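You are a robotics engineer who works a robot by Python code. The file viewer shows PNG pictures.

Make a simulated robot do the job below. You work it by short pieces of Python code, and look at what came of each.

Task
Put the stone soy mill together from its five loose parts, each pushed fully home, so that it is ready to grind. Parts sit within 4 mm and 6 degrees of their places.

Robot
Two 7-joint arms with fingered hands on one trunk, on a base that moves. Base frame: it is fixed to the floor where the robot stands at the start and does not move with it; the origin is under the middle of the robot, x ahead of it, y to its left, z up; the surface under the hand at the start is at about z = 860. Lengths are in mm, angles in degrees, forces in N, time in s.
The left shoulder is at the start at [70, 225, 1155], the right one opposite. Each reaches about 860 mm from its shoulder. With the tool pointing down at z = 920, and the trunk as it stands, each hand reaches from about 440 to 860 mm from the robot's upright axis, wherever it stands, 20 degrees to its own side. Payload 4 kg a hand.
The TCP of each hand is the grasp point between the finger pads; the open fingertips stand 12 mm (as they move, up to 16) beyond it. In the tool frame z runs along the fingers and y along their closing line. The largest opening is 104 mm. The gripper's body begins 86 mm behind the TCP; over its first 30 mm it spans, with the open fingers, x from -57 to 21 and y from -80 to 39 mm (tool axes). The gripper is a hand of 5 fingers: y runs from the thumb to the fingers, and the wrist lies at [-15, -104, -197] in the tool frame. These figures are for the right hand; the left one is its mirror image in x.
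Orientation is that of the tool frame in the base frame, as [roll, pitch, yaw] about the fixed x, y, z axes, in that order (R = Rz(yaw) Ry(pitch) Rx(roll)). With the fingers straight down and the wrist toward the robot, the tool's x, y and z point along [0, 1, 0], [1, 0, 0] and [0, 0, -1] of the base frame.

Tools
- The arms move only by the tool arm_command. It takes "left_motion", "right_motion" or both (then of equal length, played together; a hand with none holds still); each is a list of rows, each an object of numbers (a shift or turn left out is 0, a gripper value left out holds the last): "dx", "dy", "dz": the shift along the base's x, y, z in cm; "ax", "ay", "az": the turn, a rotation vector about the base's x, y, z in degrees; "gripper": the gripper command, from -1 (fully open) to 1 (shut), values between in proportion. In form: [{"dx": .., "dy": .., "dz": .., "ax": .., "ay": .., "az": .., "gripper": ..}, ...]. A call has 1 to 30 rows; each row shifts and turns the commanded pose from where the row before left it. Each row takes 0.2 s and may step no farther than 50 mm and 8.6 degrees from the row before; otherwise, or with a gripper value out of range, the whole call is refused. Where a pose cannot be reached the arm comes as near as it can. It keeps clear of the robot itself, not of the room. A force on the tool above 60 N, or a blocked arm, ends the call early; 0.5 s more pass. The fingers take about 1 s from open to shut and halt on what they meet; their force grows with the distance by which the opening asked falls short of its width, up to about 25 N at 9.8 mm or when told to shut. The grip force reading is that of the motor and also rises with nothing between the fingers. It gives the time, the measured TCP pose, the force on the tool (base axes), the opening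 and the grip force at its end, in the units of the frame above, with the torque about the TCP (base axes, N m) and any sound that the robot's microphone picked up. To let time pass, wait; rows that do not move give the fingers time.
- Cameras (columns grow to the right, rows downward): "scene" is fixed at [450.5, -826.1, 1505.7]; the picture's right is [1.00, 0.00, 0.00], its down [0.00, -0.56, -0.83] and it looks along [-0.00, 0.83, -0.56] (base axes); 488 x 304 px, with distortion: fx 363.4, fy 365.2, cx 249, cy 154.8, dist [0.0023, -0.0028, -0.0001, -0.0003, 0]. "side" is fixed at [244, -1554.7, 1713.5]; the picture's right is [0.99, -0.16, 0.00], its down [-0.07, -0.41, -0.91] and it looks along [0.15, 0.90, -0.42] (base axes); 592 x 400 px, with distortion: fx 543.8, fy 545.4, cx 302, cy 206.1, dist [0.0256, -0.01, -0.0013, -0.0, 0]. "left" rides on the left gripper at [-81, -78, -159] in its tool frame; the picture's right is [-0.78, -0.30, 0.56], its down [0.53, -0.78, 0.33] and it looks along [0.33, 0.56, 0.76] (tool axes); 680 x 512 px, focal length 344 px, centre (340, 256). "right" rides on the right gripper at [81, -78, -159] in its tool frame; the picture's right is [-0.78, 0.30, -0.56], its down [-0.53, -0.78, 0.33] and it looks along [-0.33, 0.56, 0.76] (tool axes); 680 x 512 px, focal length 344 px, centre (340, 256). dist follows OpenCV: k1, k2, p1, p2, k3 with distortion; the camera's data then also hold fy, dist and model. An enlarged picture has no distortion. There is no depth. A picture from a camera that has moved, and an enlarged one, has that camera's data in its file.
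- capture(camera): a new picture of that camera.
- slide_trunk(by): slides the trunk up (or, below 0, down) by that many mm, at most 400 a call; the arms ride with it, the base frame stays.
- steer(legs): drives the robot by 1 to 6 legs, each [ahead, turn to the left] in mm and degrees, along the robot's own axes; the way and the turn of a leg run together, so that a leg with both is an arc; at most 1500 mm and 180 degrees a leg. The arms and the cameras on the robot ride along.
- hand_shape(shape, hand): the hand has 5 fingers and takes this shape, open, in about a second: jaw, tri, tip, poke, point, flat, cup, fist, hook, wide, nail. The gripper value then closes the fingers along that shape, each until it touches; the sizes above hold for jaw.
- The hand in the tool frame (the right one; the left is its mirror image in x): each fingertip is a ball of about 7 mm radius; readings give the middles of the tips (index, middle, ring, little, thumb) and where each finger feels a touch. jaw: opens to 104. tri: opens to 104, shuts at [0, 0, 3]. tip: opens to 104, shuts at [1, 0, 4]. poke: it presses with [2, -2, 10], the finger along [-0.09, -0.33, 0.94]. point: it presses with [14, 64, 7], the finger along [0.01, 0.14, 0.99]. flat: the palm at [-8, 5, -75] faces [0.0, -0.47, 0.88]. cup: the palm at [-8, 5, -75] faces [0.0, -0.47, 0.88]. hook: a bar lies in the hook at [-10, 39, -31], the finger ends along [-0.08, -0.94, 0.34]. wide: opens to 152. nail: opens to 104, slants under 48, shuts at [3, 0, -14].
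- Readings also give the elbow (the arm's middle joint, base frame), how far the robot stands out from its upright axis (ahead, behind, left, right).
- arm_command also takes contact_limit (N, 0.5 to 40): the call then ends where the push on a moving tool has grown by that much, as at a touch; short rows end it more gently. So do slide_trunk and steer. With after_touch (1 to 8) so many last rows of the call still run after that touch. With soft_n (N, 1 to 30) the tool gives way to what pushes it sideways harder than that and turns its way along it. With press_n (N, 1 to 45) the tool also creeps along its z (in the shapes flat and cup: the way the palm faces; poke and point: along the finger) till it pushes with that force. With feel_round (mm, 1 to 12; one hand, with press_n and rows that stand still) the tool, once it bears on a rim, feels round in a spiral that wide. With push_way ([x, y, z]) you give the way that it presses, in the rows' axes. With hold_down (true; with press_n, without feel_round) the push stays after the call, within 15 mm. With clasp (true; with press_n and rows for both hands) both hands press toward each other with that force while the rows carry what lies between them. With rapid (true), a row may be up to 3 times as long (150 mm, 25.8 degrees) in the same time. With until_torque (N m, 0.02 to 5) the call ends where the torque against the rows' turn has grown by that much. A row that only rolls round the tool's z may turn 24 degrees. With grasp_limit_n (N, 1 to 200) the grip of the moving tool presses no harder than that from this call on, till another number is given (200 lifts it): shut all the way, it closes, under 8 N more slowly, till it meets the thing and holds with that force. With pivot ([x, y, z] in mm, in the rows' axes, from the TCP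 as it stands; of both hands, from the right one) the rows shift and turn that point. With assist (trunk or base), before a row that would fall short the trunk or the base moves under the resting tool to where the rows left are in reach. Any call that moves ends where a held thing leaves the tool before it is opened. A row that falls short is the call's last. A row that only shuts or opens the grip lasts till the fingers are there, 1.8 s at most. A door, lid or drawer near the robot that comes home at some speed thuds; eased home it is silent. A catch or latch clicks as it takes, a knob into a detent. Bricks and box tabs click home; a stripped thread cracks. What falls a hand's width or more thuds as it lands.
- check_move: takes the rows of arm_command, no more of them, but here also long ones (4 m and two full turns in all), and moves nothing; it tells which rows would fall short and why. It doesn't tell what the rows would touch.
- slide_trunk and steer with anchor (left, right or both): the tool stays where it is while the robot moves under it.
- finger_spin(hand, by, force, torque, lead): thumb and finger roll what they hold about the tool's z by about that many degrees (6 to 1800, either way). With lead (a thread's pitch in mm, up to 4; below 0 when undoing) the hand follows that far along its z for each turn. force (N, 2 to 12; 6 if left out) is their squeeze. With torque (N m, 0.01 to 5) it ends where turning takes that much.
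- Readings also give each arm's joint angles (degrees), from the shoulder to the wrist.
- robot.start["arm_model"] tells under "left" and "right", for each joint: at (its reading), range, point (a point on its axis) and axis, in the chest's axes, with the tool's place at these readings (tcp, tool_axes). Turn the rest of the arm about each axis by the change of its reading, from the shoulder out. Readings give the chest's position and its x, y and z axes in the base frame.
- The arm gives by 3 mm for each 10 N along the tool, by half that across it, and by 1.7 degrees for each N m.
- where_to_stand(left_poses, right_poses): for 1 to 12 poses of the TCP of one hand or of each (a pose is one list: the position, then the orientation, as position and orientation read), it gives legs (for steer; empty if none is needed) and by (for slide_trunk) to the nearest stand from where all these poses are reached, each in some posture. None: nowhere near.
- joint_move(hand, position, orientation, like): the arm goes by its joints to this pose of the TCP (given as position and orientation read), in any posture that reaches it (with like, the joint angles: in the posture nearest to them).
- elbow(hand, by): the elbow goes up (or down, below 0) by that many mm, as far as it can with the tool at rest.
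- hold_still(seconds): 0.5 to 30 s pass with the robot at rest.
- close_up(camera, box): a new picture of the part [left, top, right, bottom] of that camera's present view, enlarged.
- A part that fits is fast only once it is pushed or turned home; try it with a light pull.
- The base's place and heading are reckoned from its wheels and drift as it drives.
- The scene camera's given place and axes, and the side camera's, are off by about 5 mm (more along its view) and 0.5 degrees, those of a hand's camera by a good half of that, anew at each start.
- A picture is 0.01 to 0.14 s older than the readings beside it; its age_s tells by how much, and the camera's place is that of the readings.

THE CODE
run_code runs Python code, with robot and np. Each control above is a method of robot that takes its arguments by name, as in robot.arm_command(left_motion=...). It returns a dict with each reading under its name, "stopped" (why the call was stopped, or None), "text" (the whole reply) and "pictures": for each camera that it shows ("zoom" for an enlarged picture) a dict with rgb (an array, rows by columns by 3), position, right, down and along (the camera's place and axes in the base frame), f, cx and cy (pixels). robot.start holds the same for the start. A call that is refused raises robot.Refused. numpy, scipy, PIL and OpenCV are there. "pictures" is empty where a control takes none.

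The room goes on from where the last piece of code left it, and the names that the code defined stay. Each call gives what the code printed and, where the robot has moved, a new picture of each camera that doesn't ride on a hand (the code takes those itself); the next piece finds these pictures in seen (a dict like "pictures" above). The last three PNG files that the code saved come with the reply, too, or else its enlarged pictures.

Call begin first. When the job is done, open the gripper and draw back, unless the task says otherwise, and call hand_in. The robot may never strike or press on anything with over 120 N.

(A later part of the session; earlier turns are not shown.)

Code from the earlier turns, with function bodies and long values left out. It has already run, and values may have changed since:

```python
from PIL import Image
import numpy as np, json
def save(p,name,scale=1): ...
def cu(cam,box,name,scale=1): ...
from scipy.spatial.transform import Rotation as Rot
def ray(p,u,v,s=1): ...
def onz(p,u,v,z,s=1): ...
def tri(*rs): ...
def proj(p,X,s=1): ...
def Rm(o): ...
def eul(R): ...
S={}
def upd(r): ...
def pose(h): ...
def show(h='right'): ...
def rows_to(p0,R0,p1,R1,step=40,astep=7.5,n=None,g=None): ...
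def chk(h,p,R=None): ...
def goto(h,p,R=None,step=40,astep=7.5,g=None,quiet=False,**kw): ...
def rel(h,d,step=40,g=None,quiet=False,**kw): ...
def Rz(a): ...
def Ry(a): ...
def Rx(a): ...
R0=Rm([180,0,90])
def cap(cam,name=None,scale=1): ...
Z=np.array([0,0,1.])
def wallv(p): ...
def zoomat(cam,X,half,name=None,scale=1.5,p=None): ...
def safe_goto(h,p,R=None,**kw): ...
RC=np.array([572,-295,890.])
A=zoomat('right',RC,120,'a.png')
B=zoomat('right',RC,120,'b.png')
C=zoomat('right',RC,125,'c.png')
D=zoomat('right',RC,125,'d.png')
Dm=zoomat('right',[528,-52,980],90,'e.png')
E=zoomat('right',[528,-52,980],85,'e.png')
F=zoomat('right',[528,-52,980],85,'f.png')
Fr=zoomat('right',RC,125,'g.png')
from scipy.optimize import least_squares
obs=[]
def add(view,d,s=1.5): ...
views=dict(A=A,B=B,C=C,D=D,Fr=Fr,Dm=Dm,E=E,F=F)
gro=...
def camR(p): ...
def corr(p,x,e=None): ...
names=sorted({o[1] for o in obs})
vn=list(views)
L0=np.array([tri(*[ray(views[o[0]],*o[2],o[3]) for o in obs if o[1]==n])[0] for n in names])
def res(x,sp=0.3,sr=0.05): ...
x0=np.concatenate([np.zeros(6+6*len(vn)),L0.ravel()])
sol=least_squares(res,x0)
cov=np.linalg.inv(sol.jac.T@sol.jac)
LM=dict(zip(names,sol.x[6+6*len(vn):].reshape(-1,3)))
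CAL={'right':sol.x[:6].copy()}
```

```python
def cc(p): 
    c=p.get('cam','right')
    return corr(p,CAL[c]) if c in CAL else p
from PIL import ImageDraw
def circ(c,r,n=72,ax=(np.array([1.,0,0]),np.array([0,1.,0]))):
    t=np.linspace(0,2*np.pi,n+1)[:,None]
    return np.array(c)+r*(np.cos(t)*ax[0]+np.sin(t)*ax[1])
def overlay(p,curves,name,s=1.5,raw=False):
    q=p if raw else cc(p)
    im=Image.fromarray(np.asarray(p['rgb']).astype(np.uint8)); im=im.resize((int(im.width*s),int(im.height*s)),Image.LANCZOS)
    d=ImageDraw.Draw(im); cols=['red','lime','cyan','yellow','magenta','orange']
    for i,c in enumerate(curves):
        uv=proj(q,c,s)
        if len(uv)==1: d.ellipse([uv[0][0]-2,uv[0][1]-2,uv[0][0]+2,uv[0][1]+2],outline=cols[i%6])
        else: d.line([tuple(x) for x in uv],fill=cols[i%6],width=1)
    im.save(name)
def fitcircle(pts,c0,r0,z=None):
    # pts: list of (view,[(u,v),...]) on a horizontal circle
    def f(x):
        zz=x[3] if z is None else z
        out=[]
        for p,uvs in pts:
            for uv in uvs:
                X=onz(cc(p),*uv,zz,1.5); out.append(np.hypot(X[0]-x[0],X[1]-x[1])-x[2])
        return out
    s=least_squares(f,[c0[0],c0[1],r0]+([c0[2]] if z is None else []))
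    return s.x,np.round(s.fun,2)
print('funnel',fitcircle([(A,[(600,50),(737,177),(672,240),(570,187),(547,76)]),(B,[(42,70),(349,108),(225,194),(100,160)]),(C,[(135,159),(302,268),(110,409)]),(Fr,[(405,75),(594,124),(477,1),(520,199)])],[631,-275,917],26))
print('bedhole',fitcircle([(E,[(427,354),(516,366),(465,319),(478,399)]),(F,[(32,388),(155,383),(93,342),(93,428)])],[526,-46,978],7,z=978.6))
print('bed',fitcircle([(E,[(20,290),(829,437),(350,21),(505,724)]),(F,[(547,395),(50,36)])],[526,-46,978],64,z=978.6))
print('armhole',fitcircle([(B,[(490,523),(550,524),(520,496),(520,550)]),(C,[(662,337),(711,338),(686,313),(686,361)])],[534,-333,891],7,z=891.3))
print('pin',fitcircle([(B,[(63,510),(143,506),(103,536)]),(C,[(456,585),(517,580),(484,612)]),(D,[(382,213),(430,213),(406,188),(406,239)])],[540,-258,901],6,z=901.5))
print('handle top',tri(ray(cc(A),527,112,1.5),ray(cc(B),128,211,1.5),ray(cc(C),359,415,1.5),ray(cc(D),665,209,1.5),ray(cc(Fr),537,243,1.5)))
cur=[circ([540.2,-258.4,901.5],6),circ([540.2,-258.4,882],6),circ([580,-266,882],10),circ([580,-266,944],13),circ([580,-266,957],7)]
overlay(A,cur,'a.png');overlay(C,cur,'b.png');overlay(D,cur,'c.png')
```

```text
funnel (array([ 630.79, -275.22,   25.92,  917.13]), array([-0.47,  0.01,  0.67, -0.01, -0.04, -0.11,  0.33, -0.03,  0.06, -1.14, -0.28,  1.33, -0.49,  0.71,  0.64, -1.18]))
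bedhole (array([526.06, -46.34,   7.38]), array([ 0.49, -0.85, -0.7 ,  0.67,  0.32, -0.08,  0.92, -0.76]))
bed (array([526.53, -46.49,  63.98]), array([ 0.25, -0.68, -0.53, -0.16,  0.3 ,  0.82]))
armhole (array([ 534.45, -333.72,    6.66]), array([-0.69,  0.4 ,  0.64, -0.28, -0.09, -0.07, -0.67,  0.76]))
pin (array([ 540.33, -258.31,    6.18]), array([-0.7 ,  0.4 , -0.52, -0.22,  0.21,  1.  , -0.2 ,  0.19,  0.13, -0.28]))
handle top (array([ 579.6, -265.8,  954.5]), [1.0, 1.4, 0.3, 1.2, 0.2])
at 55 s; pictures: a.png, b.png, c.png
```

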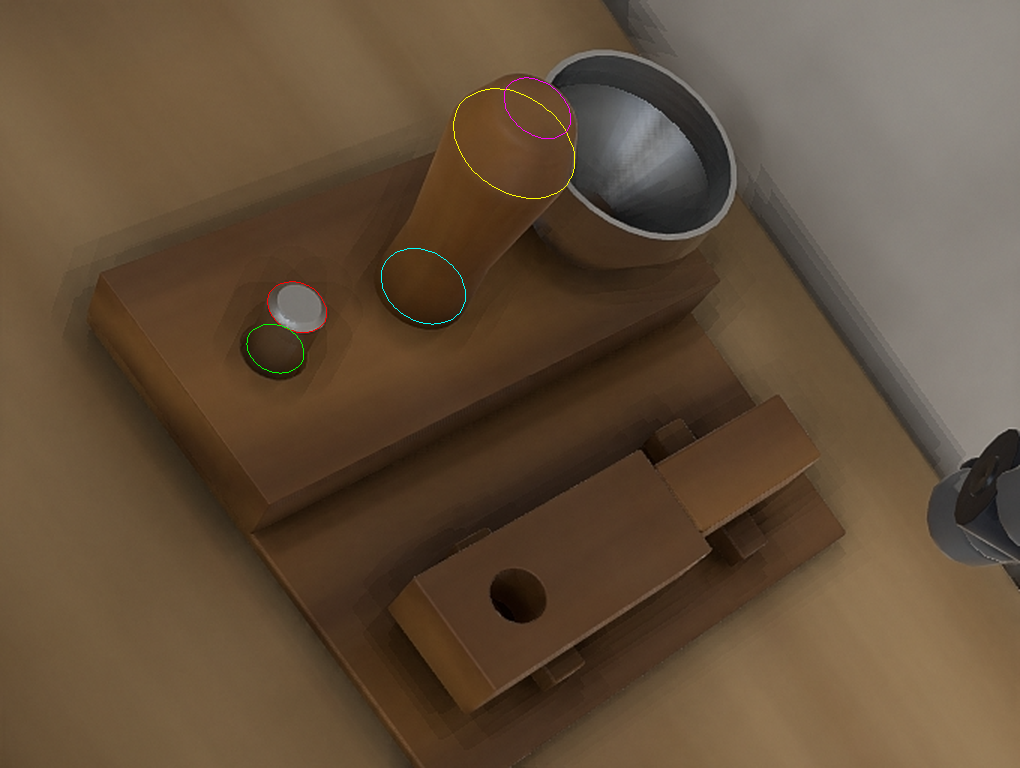

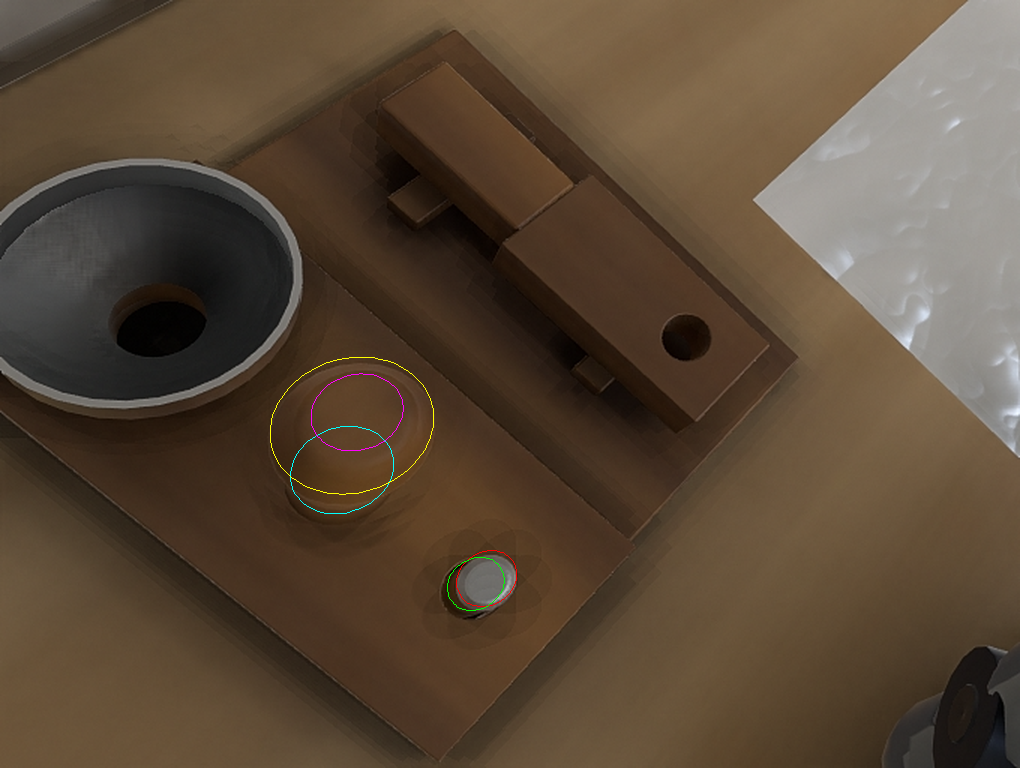

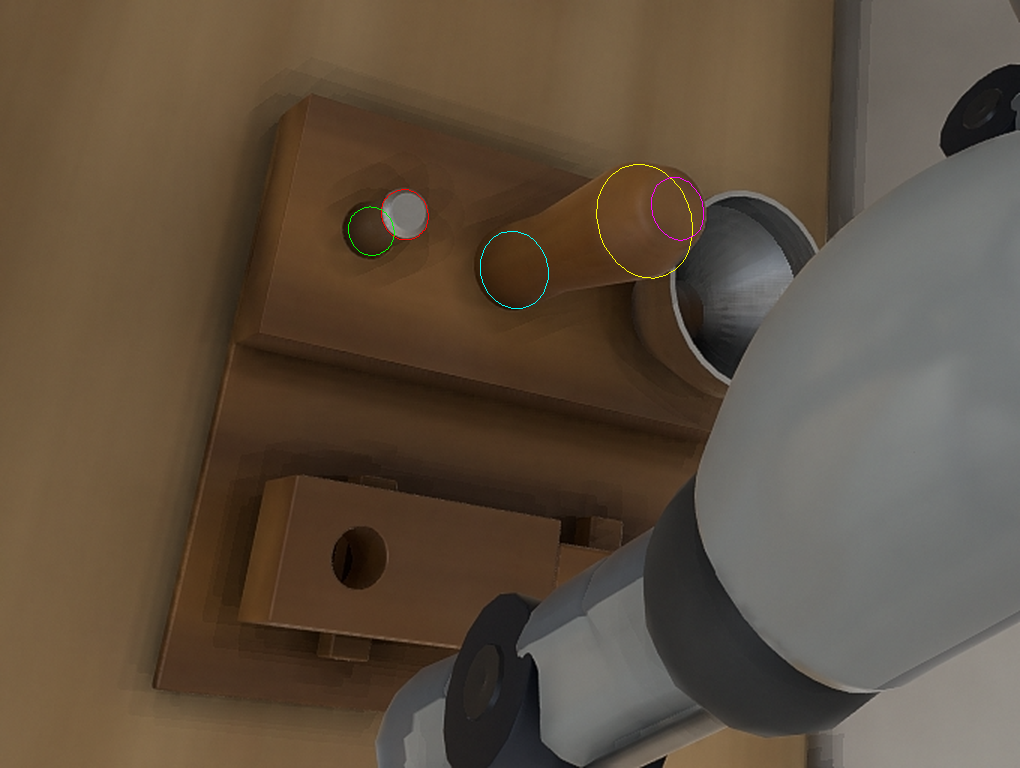

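```python
def grip(h,g,n=1,**kw):
    r=upd(robot.arm_command(**{h+'_motion':[{'gripper':float(g)}]+[{}]*(n-1)},**kw)); return r
def tips(h):
    p,R=pose(h); return np.array(S[h+'_fingertips'])@R.T+p
def fine(h,p,R=None,tol=0.5,it=2,**kw):
    for i in range(it):
        p0,Rr=pose(h); Rt=Rr if R is None else R
        if np.linalg.norm(p0-np.array(p))<tol and Rot.from_matrix(Rt@Rr.T).magnitude()<np.radians(0.3): break
        r=goto(h,p,Rt,quiet=True,**kw)
        if r['stopped']: break
    show(h)
grip('right',0.35)
print(S['right_fingertips'],S['right_finger_gap'])
Rp=Rz(-90)@R0
PIN=np.array([540.3,-258.3,903])
safe_goto('right',[520,-258,1030],Rz(-80)@R0)
safe_goto('right',[540.3,-258.3,985],Rp)
fine('right',[540.3,-258.3,975],Rp)
z=zoomat('right',[555,-262,925],90,'a.png')
overlay(z,[circ([540.3,-258.3,901.5],6)]+[t[None] for t in tips('right')],'a.png')
cu('side',[270,170,400,320],'b.png',2);
zl=zoomat('left',[555,-262,935],110,'c.png')
```

```text
[[8.1, 22.6, 3.4], [-8.3, 24.4, 4.3], [-25.3, -7.5, -56.8], [-35.2, -8.5, -62.3], [-0.2, -23.9, 3.0]] 32.9
right t 61.3 pos [520.0, -258.9, 1028.7] ori [179.9, 0.1, 10.1] F [0.4, -0.9, 0.3] T [0.01, -0.01, 0.05] gap 33.2 gf 0.1 stop None
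  elbow [365.7, -432.2, 1308.7] joints [119.6, 7.8, -124.1, 76.0, 108.9, -104.8, 149.8]
right t 62.2 pos [540.5, -259.4, 985.9] ori [179.8, 0.3, -0.1] F [0.6, -0.3, 0.8] T [0.04, -0.02, 0.0] gap 33.2 gf 0.1 stop None
  elbow [381.4, -413.3, 1270.4] joints [112.6, 5.0, -126.9, 66.3, 110.6, -104.5, 154.2]
right t 63.5 pos [540.0, -258.6, 974.6] ori [179.8, -0.2, 0.0] F [-0.4, 0.2, 0.0] T [0.0, -0.03, 0.03] gap 33.2 gf 0.2 stop None
at 63 s; pictures: scene, side, a.png, b.png, c.png
```

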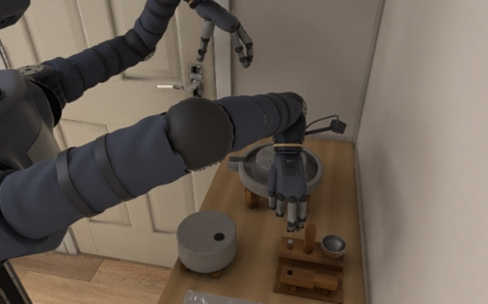

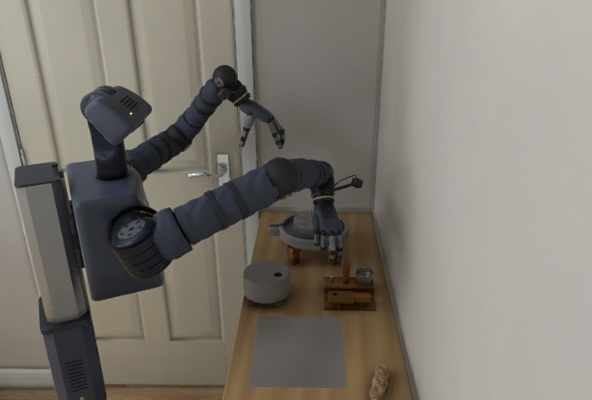

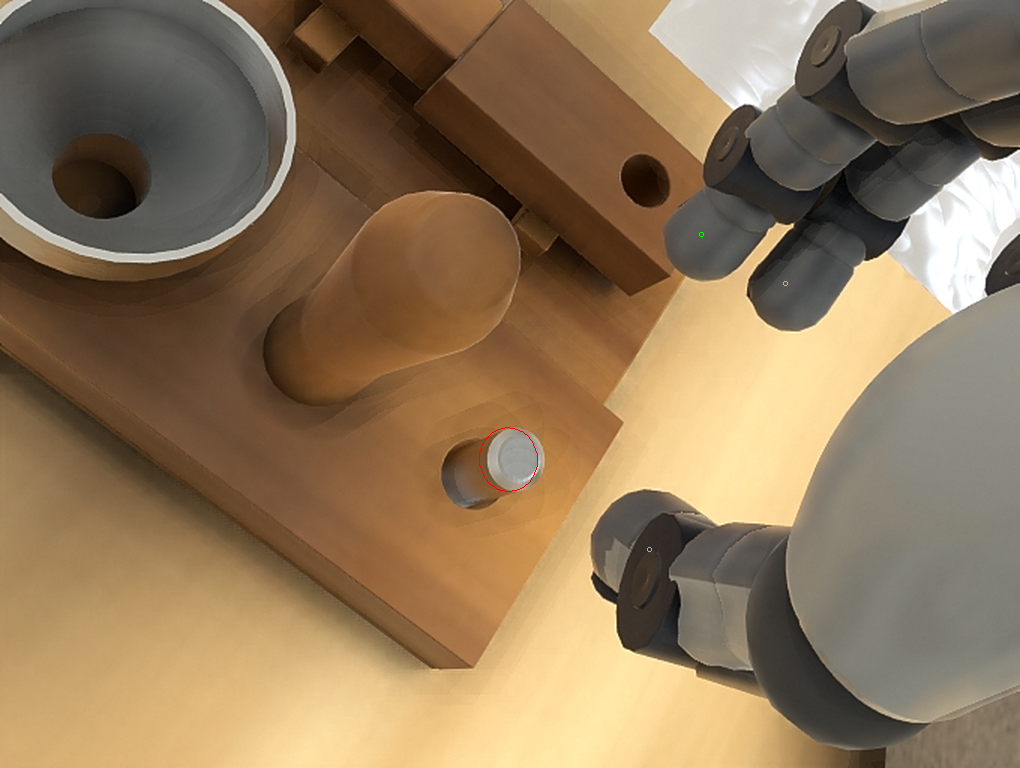

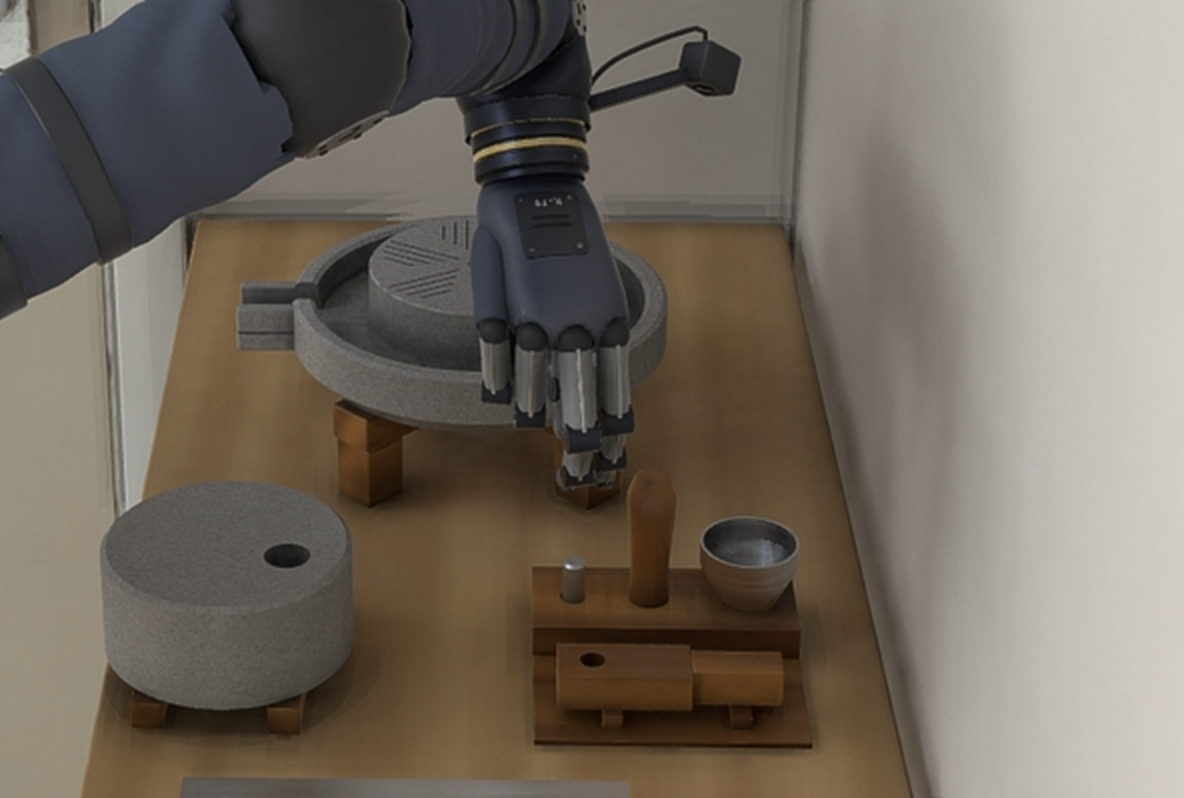

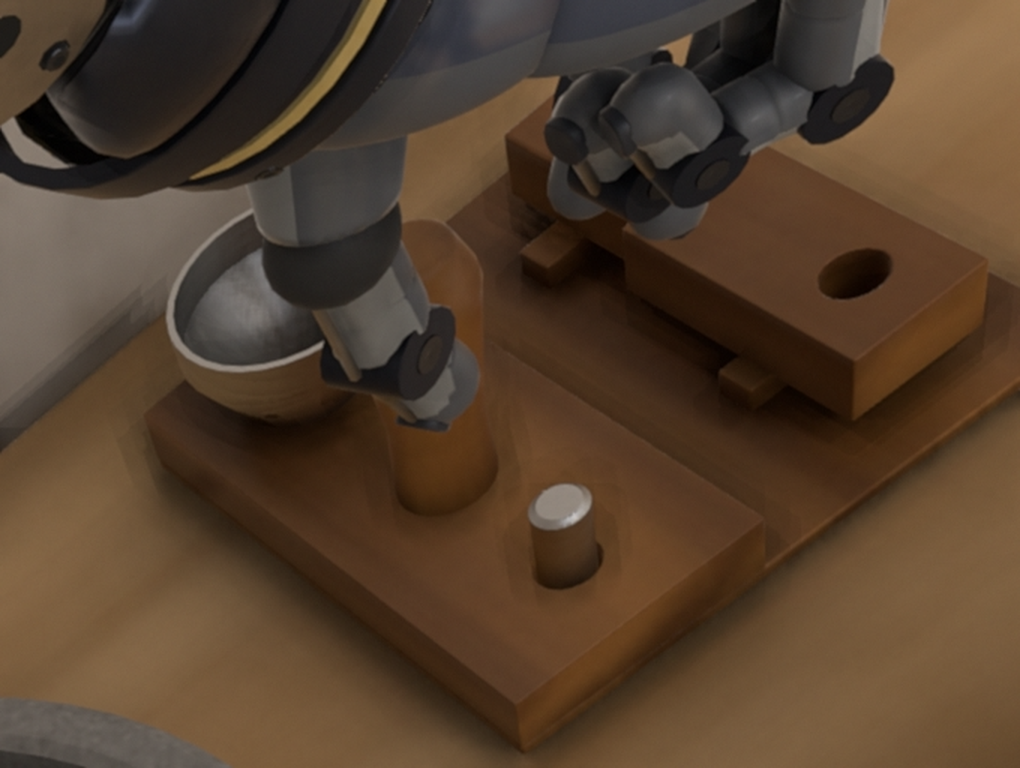

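```python
r=goto('right',[539.9,-258.6,915],Rp,step=10,contact_limit=4)
if not r['stopped']:
    r=goto('right',[539.9,-258.6,899.5],Rp,step=5,contact_limit=4)
if not r['stopped']:
    z=zoomat('right',[540,-258,897],45,'a.png')
    overlay(z,[circ([540.3,-258.3,901.5],6)]+[t[None] for t in tips('right')],'a.png')
    cu('scene',[265,205,345,275],'b.png',2);
    print(tips('right'))
```

```text
right t 66.3 pos [538.9, -256.4, 913.4] ori [-179.8, -0.2, 0.1] F [-0.4, -0.8, 0.2] T [0.03, 0.01, 0.01] gap 33.2 gf 0.1 stop None
right t 67.2 pos [541.3, -258.2, 899.4] ori [179.8, 0.4, -0.1] F [0.8, -0.6, -0.9] T [0.0, 0.05, 0.02] gap 33.2 gf 0.1 stop None
[[ 549.93 -282.03  894.72]
 [ 532.93 -282.6   895.24]
 [ 516.99 -251.07  954.05]
 [ 506.55 -249.42  961.91]
 [ 541.33 -232.81  896.91]]
at 67 s; pictures: scene, side, a.png, b.png
```

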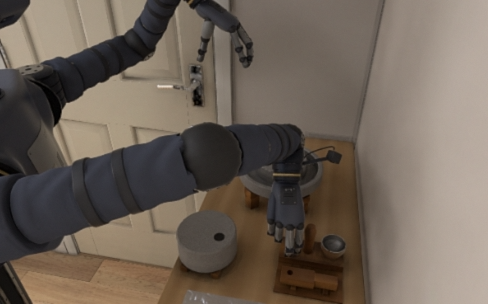

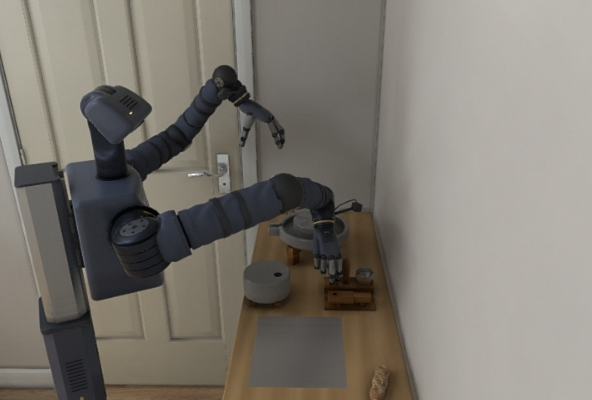

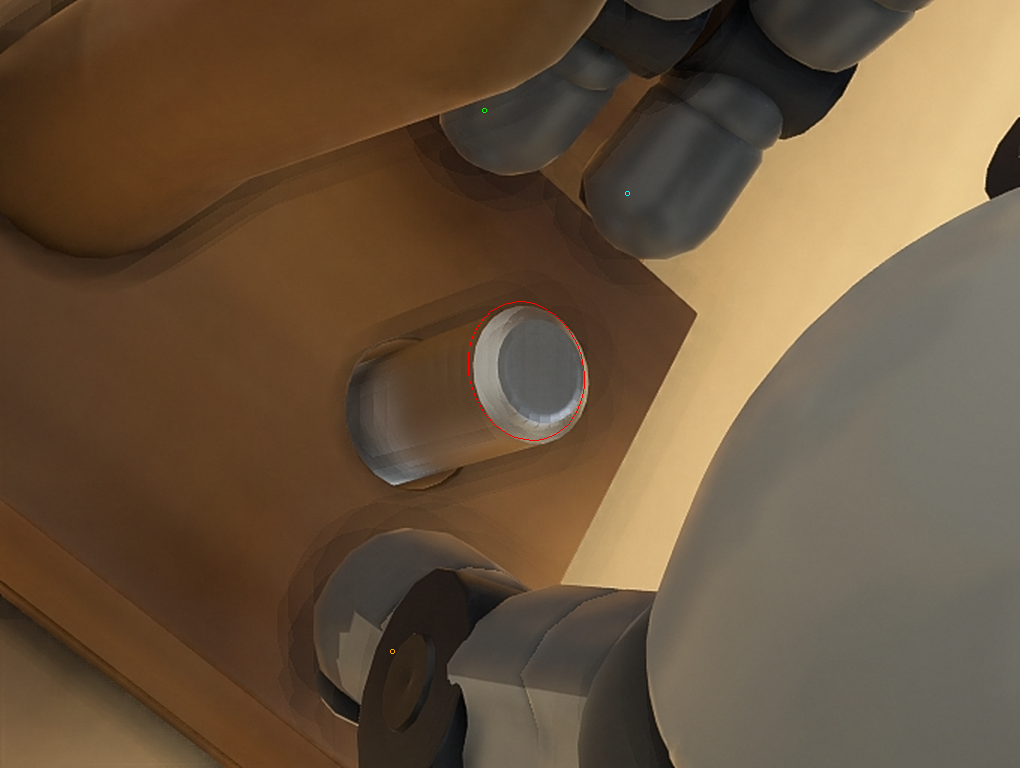

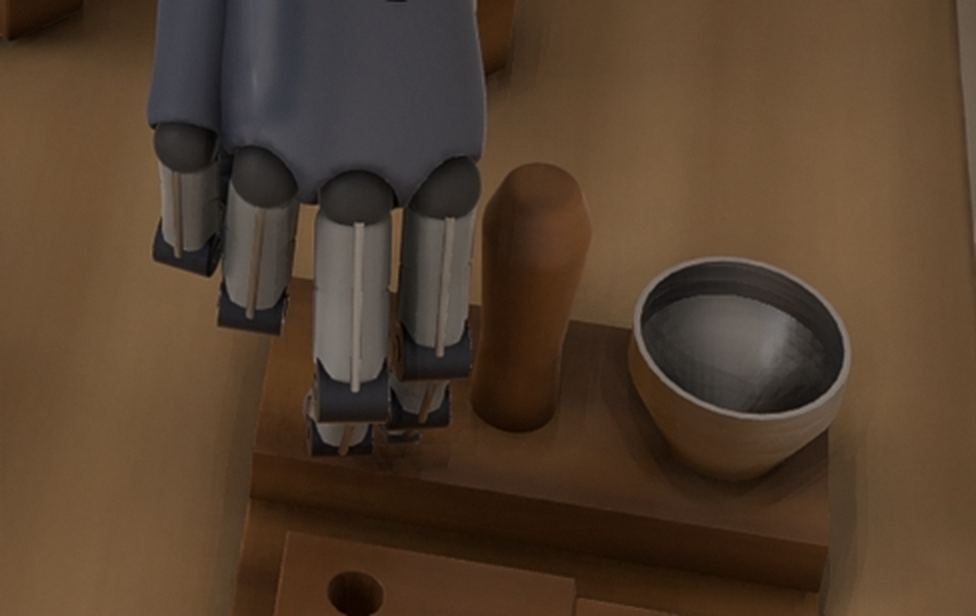

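```python
goto('right',[540.0,-257.4,899.5],Rp)
r=grip('right',1,grasp_limit_n=12); print(r['text'])
z=zoomat('right',[540,-258,897],45,'a.png')
overlay(z,[circ([540.3,-258.3,901.5],6)]+[t[None] for t in tips('right')],'a.png')
```

```text
right t 67.7 pos [538.9, -259.4, 900.5] ori [-179.8, -0.2, 0.0] F [0.2, 0.4, -0.1] T [0.0, -0.01, 0.0] gap 33.2 gf 0.1 stop None
time_s: 69.4
left_position: [376.9, 46.4, 1199.3]
left_orientation: [180.0, 0.2, 75.2]
left_contact_force: [-0.1, 0.5, 0.0]
left_mean force: [-0.04, 0.15, -0.23]
left_ft_torque: [0.03, 0.01, 0.01]
left_finger_gap: 103.6
left_finger_force: 0.0
left_shape: jaw
left_fingertips: [[-6.1, 58.5, 2.9], [10.9, 58.9, 3.9], [27.4, 59.8, -0.6], [42.8, 56.8, -19.2], [0.1, -59.0, 2.6]]
left_joint angles: [91.1, 46.8, -44.6, 103.4, 85.8, -101.1, 22.7]
left_elbow: [116.6, 232.0, 1174.4]
right_position: [539.1, -259.4, 900.6]
right_orientation: [-179.8, -0.2, -0.1]
right_contact_force: [0.0, -0.5, -0.1]
right_mean force: [-0.01, -0.09, 0.07]
right_ft_torque: [-0.01, -0.01, 0.01]
right_finger_gap: 1.7
right_finger_force: 8.5
right_shape: tri
right_fingertips: [[8.9, 6.9, 4.5], [-8.4, 5.9, 2.9], [-25.5, -6.8, -57.1], [-36.1, -7.6, -63.7], [-0.1, -11.7, 2.8]]
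right_touch: [[4.2, 2.8, 4.3], [-5.1, 2.5, 2.4], -, -, [1.2, -6.2, 2.4]]
right_joint angles: [104.3, 4.2, -129.0, 66.2, 106.8, -97.5, 158.3]
right_elbow: [392.9, -405.7, 1228.7]
right joints allow a turn about the tool's z of: [30.0, -140.0]
trunk travel left (down, up): [-652.0, 288.0]
robot x, y, heading: [-54.1, -290.6, 16.1]
stands out: [647.0, 270.0, 537.0, 313.0]
chest position: [-51.1, -290.2, 1157.9]
chest axes: [[0.9604, 0.2787, -0.0001], [-0.2787, 0.9604, -0.0001], [0.0001, 0.0002, 1.0]]
stops so far: 2
at 69 s; pictures: scene, side, a.png
```

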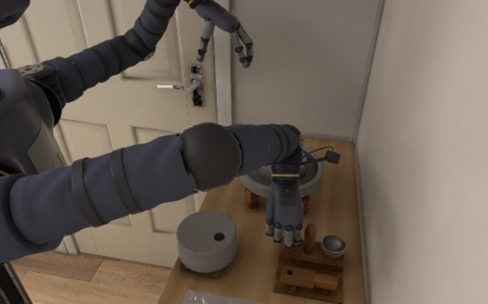

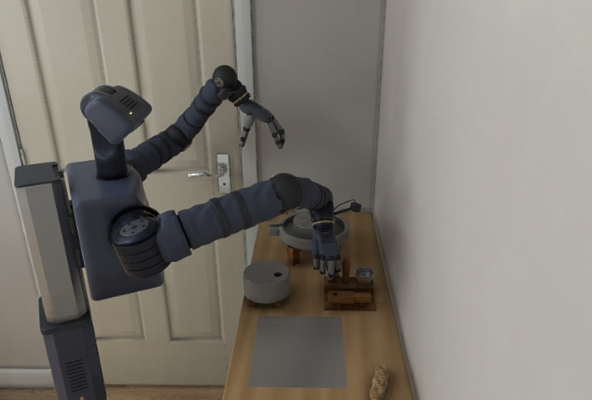

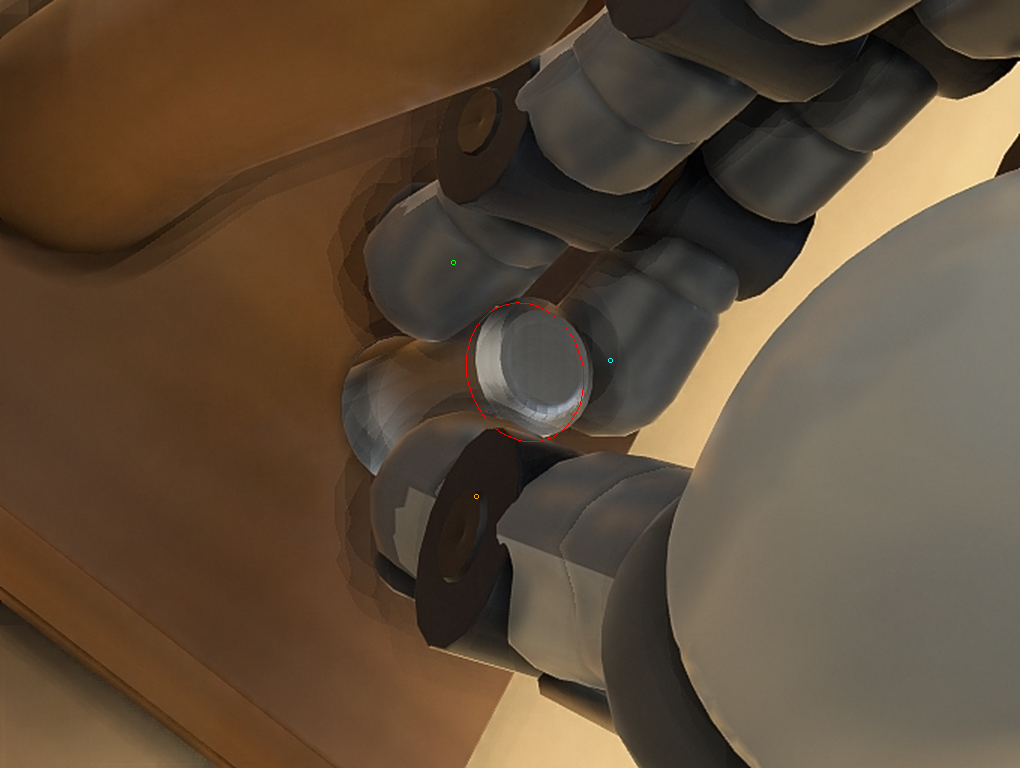

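```python
r=rel('right',[0,0,30],step=5,contact_limit=6)
print(S['right_touch'])
if not r['stopped']:
    rel('right',[0,0,60],step=15)
    p,R=pose('right')
    G=zoomat('right',p+[0,0,-15],45,'a.png')
    Gs=zoomat('scene',p+[0,0,-15],60,'b.png',2)
    Gl=zoomat('left',p+[0,0,-15],60,'c.png')
    print(S['right_touch'],S['right_fingertips'])
```

```text
right t 71.0 pos [539.8, -258.4, 930.2] ori [-179.7, -0.2, -0.1] F [0.1, -0.5, -0.7] T [-0.03, 0.02, 0.03] gap 1.8 gf 8.7 stop None
[[5.0, 4.2, 4.5], [-4.5, 2.7, 4.4], None, None, [0.4, -5.7, 2.7]]
right t 72.3 pos [539.7, -259.3, 991.5] ori [-179.7, -0.2, -0.1] F [-0.3, -0.4, 0.2] T [-0.01, 0.03, -0.02] gap 1.8 gf 8.0 stop None
[[5.2, 3.9, 4.1], [-4.9, 3.4, 4.1], None, None, [0.8, -5.7, 3.3]] [[9.8, 5.5, 3.9], [-8.4, 5.9, 2.9], [-24.7, -5.0, -66.9], [-36.8, -6.5, -71.3], [0.4, -10.5, 3.6]]
at 72 s; pictures: scene, side, a.png, b.png, c.png
```

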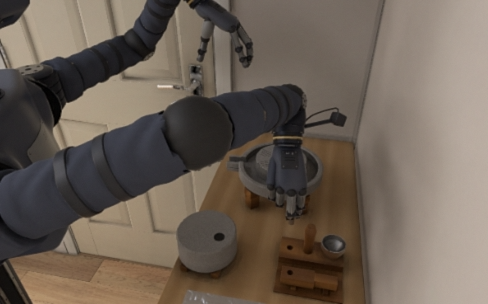

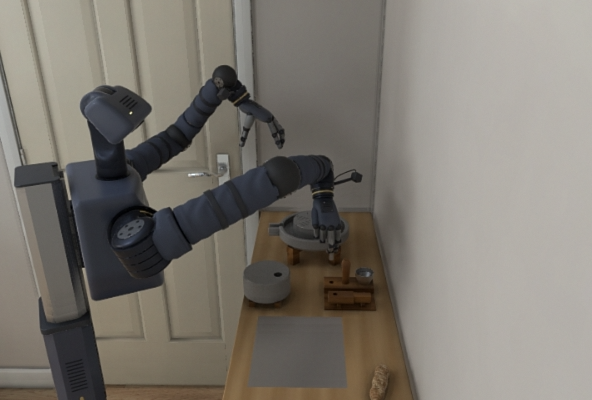

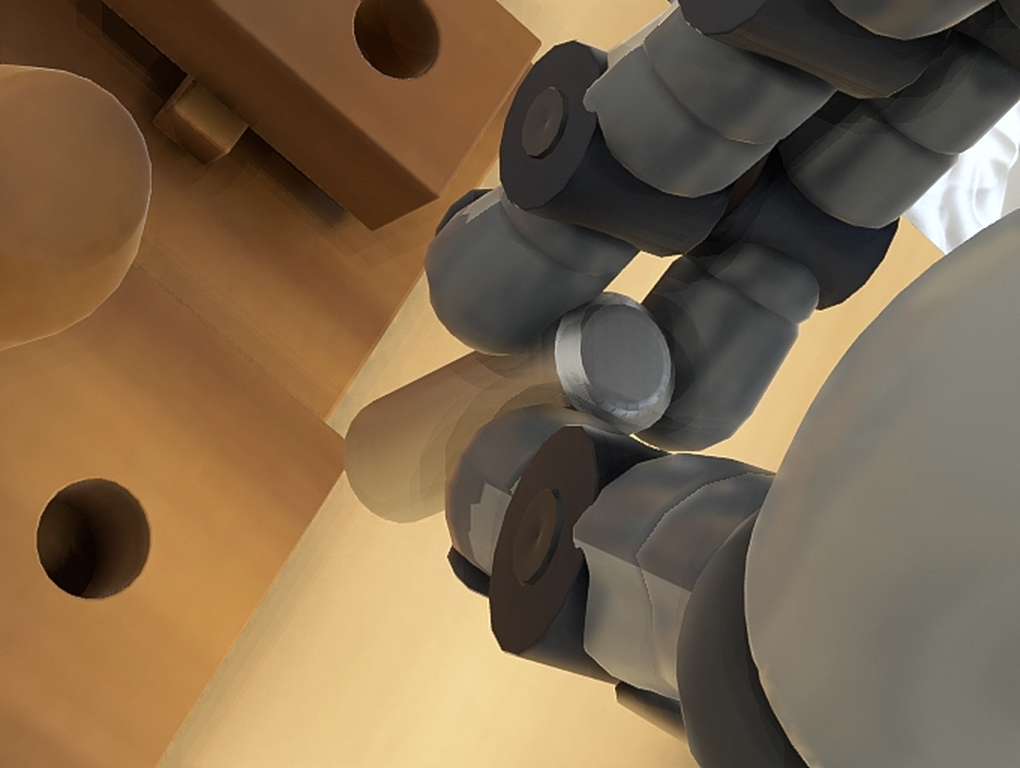

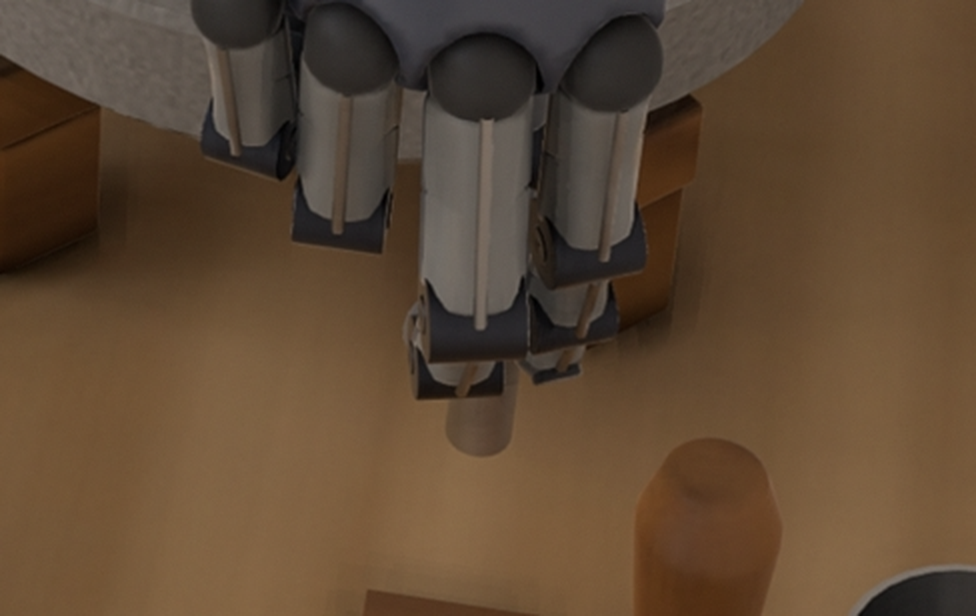

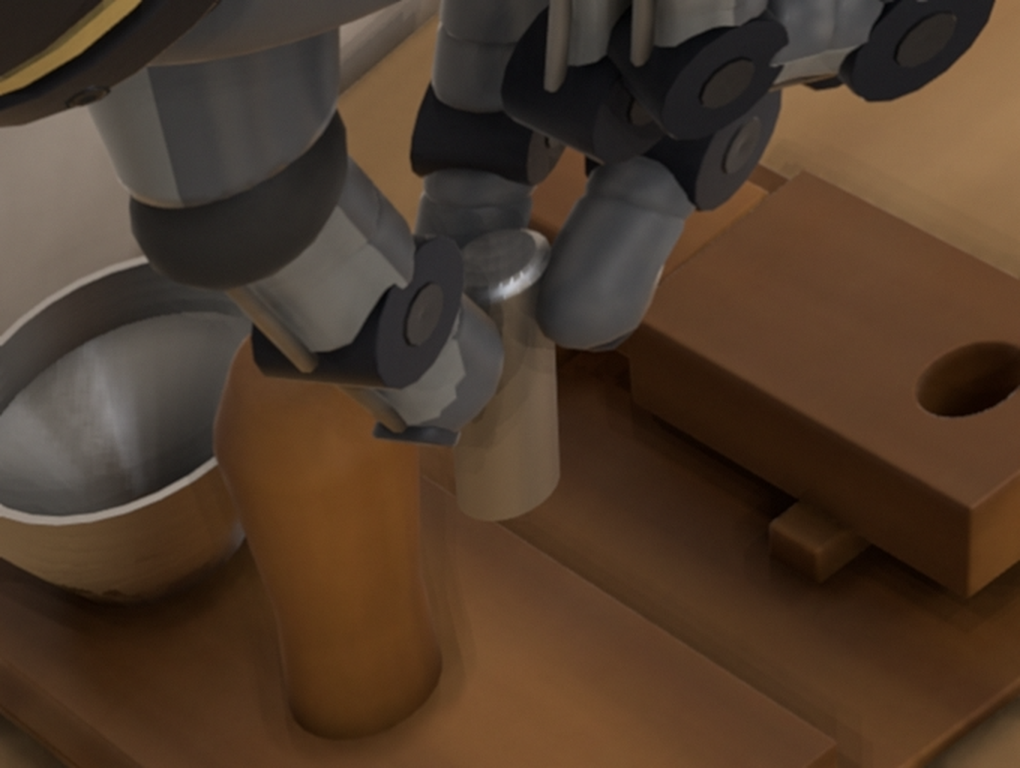

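```python
def pnp(items,sp=3,sr=0.4):
    # items: list of (view, X, uv, s)
    def f(x):
        return np.concatenate([(proj(corr(p,x),X,s)[0]-uv)/1.5 for p,X,uv,s in items]+[x[:3]/sp,x[3:]/sr])
    s=least_squares(f,np.zeros(6)); print('pnp',s.x,np.round(s.fun[:-6]*1.5,1)); return s.x
it=[(zl,LM[k],uv,1.5) for k,uv in dict(pin=(563,498),c1=(853,363),c2=(988,258),hole=(855,273),r1=(519,709),r2=(764,517),c3=(625,226),t1=(506,138)).items()]
it+=[(Gl,LM[k],uv,1.5) for k,uv in dict(c1=(970,507),c3=(630,299),c4=(803,172)).items()]
CAL['left']=pnp(it)
p,R=pose('right')
top=tri(ray(cc(G),614,363,1.5),ray(cc(Gl),503,266,1.5))
bot=tri(ray(cc(G),399,459,1.5),ray(cc(Gl),507,484,1.5))
print(top,bot,R.T@(top[0]-p),R.T@(bot[0]-p))
cur=[circ(top[0],6),circ(bot[0],6)]
overlay(G,cur,'a.png');overlay(Gl,cur,'b.png')
Lm=zoomat('left',[526,-46,978],85,'c.png')
```

```text
pnp [-2.22 -3.17  2.81 -0.36  0.43  0.56] [-3.5  5.8  1.6 -3.8 -0.3  1.5 -1.3  1.6 -2.  -7.9  0.2 -0.1 -1.9  1.7  0.  -3.8  3.1 -2.9 -1.   9.5  2.4 -3.3]
(array([ 538. , -259.1,  993.7]), [0.6, 0.6]) (array([ 538. , -256.1,  957.5]), [0.3, 0.3]) [-1.69 -0.21 -2.2 ] [-1.82 -3.02 34.01]
at 72 s; pictures: a.png, b.png, c.png
```

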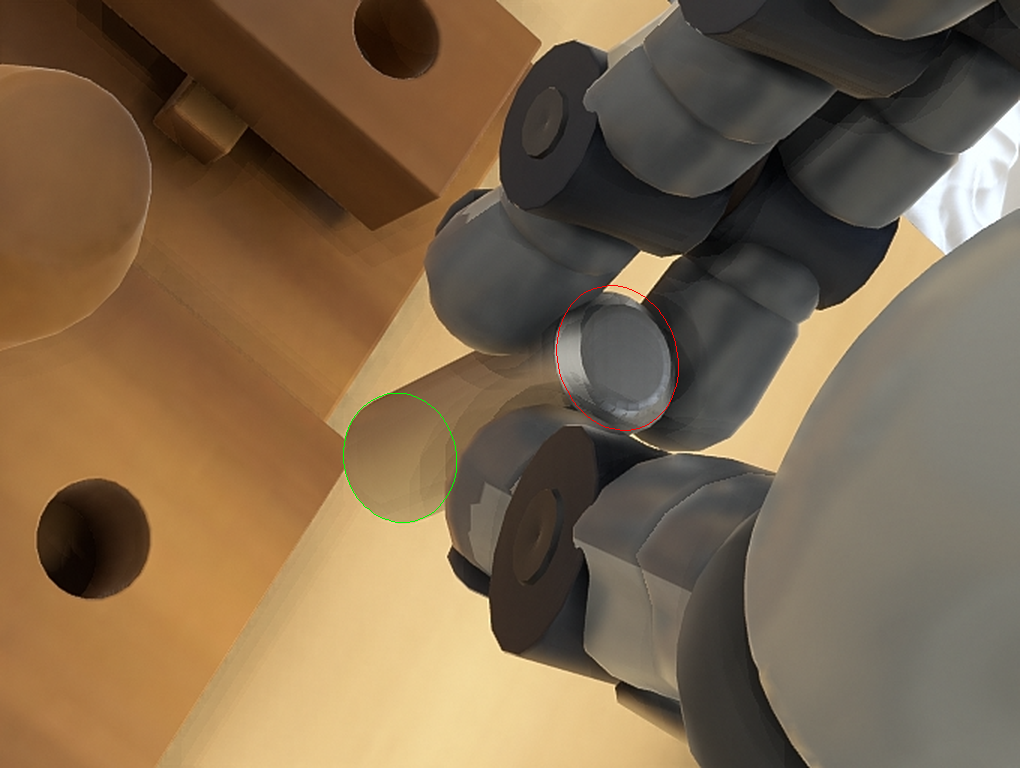

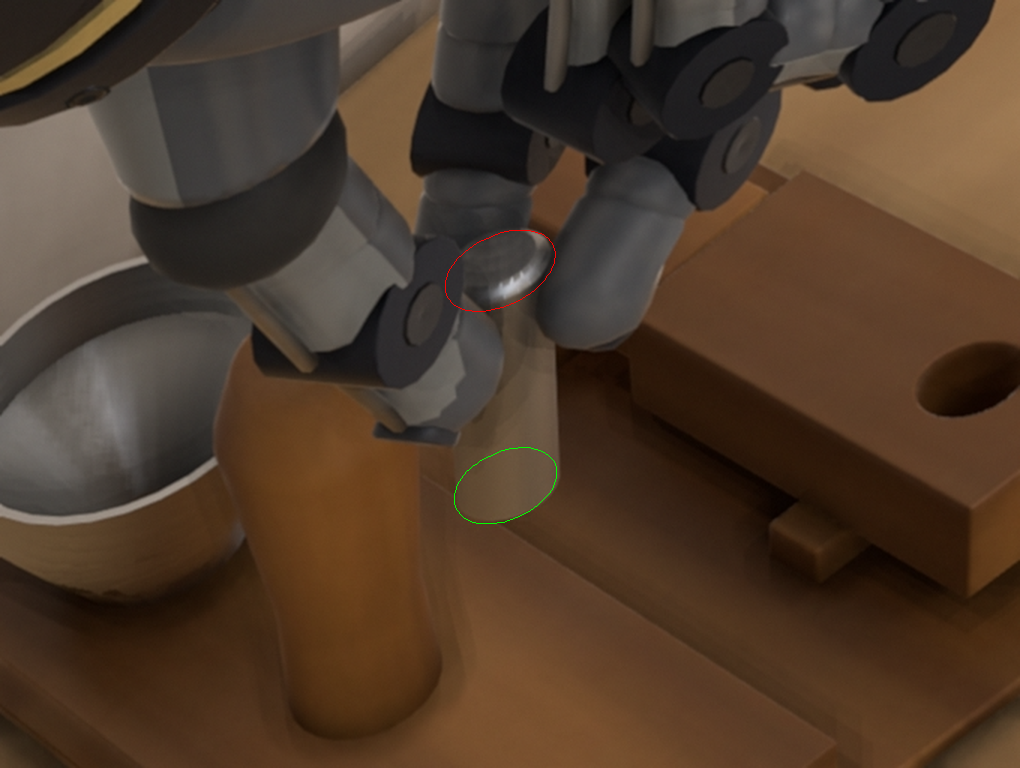

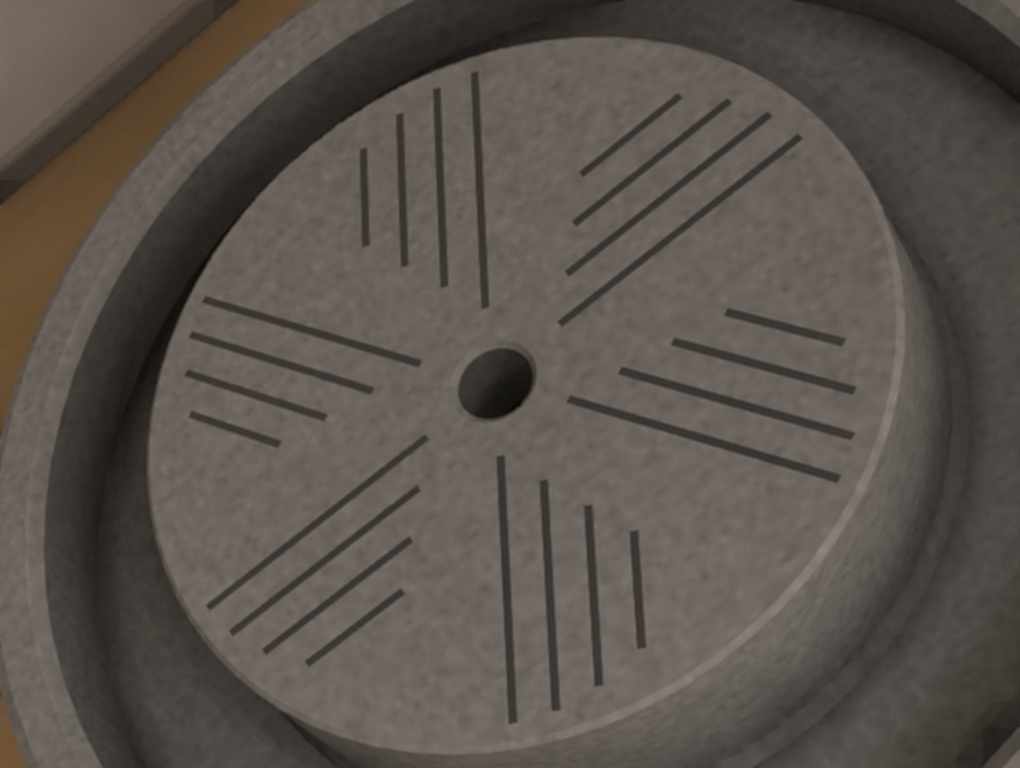

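```python
Lm0=Lm
it2=it+[(Lm,LM[k],uv,1.5) for k,uv in dict(bed=(495,381),gi5=(485,307),go5=(475,72),gi4=(560,323),go4=(800,137),gi3=(569,399),go3=(839,479),gi2=(501,456),go2=(513,722),gi1=(427,437),go1=(208,607),gi0=(420,363),go0=(205,300)).items()]
CAL['left']=pnp(it2)
top=tri(ray(cc(G),614,365,1.5),ray(cc(Gl),502,267,1.5))
bot=tri(ray(cc(G),399,459,1.5),ray(cc(Gl),508,482,1.5))
pt=R.T@(top[0]-p); pb=R.T@(bot[0]-p); print(top,bot,pt,pb)
def align(a,b):
    a=a/np.linalg.norm(a); b=b/np.linalg.norm(b); c=np.cross(a,b); s=np.linalg.norm(c)
    return np.eye(3) if s<1e-9 else Rot.from_rotvec(c/s*np.arctan2(s,a@b)).as_matrix()
safe_goto('left',[320,60,1100],Rz(-15)@R0); print(wallv(S['left_elbow']))
rel('right',[0,0,60],step=20)
Rn=Rz(40)@R0; Rn=align(Rn@(pb-pt),-Z)@Rn
BED=np.array([526.2,-46.2,978.6])
safe_goto('right',[520,-200,1060],Rz(-20)@R0,step=25,astep=6)
safe_goto('right',BED+[0,0,30]-Rn@pb,Rn,step=25,astep=6)
print(S['right_touch'])
```

```text
pnp [ 0.99 -4.04  3.71 -0.33  0.22  0.58] [-4.8  7.1  1.9 -3.6  0.9  1.  -0.9  1.4 -3.1 -5.9  0.2  0.8 -2.3  1.6 -0.7 -4.   3.6 -2.7 -1.7  9.4  2.6 -4.3 -0.8  3.   0.3  1.2  0.3 -0.2  0.1
  0.8  1.  -1.6  0.2 -1.   0.2 -1.  -0.4 -0.8 -0.2  0.5 -0.2 -0.5  2.2 -2.6 -0.3  0.9 -1.3 -0.2]
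(array([ 537.7, -259.3,  993.3]), [0.8, 0.8]) (array([ 537.8, -256.5,  957.3]), [0.6, 0.6]) [-1.99 -0.01 -1.81] [-2.02 -2.62 34.21]
left t 73.4 pos [320.1, 57.4, 1101.6] ori [180.0, 0.1, 75.2] F [0.4, 0.2, -0.8] T [-0.02, 0.0, -0.01] gap 103.6 gf 0.1 stop None
  elbow [22.1, 266.1, 1126.7] joints [73.3, 63.5, -40.6, 123.3, 86.6, -89.3, 24.7]
265.7762
right t 74.5 pos [538.0, -258.5, 1052.6] ori [-179.7, -0.2, -0.1] F [1.1, 0.8, -1.2] T [0.0, -0.01, 0.01] gap 0.7 gf 8.3 stop None
right t 77.4 pos [521.1, -200.6, 1060.0] ori [180.0, 0.1, 70.5] F [0.2, -0.4, 1.0] T [-0.01, -0.01, 0.0] gap 0.1 gf 8.7 stop None
  elbow [359.3, -473.9, 1334.3] joints [124.6, 14.4, -117.6, 93.3, 87.5, -83.4, 108.8]
right t 80.1 pos [527.0, -43.3, 1039.9] ori [175.7, -0.2, 129.8] F [-0.1, -1.1, 0.1] T [-0.01, 0.03, 0.02] gap 1.2 gf 8.4 stop None
  elbow [382.6, -434.1, 1275.4] joints [112.5, 8.9, -109.2, 80.3, 80.8, -51.5, 56.8]
[[5.3, 2.6, 4.5], [-4.9, 2.8, 4.2], None, None, [-0.2, -5.6, 3.4]]
at 80 s; pictures: scene, side
```

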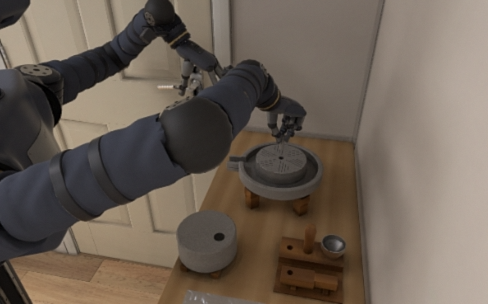

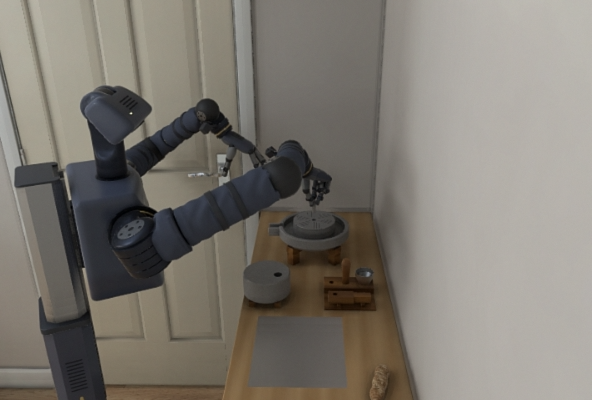

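```python
goto('right',BED+[0,0,6]-Rn@pb,Rn,step=8,contact_limit=4)
p,R=pose('right'); bw=p+R@pb; tw=p+R@pt; print(bw,tw)
cur=[circ(bw,6),circ(tw,6),circ(BED,7.4)]
G=zoomat('right',BED+[0,0,15],40); overlay(G,cur,'a.png')
Gl=zoomat('left',BED+[0,0,15],40); overlay(Gl,cur,'b.png')
Gs=zoomat('scene',BED+[0,0,15],40,'c.png',2)
```

```text
right t 81.4 pos [523.4, -44.8, 1017.3] ori [176.0, 0.1, 129.6] F [-0.6, 1.0, 0.2] T [-0.01, 0.02, -0.04] gap 0.6 gf 8.3 stop None
[524.56 -46.55 983.  ] [ 524.57  -46.42 1019.11]
at 81 s; pictures: scene, side, a.png, b.png, c.png
```

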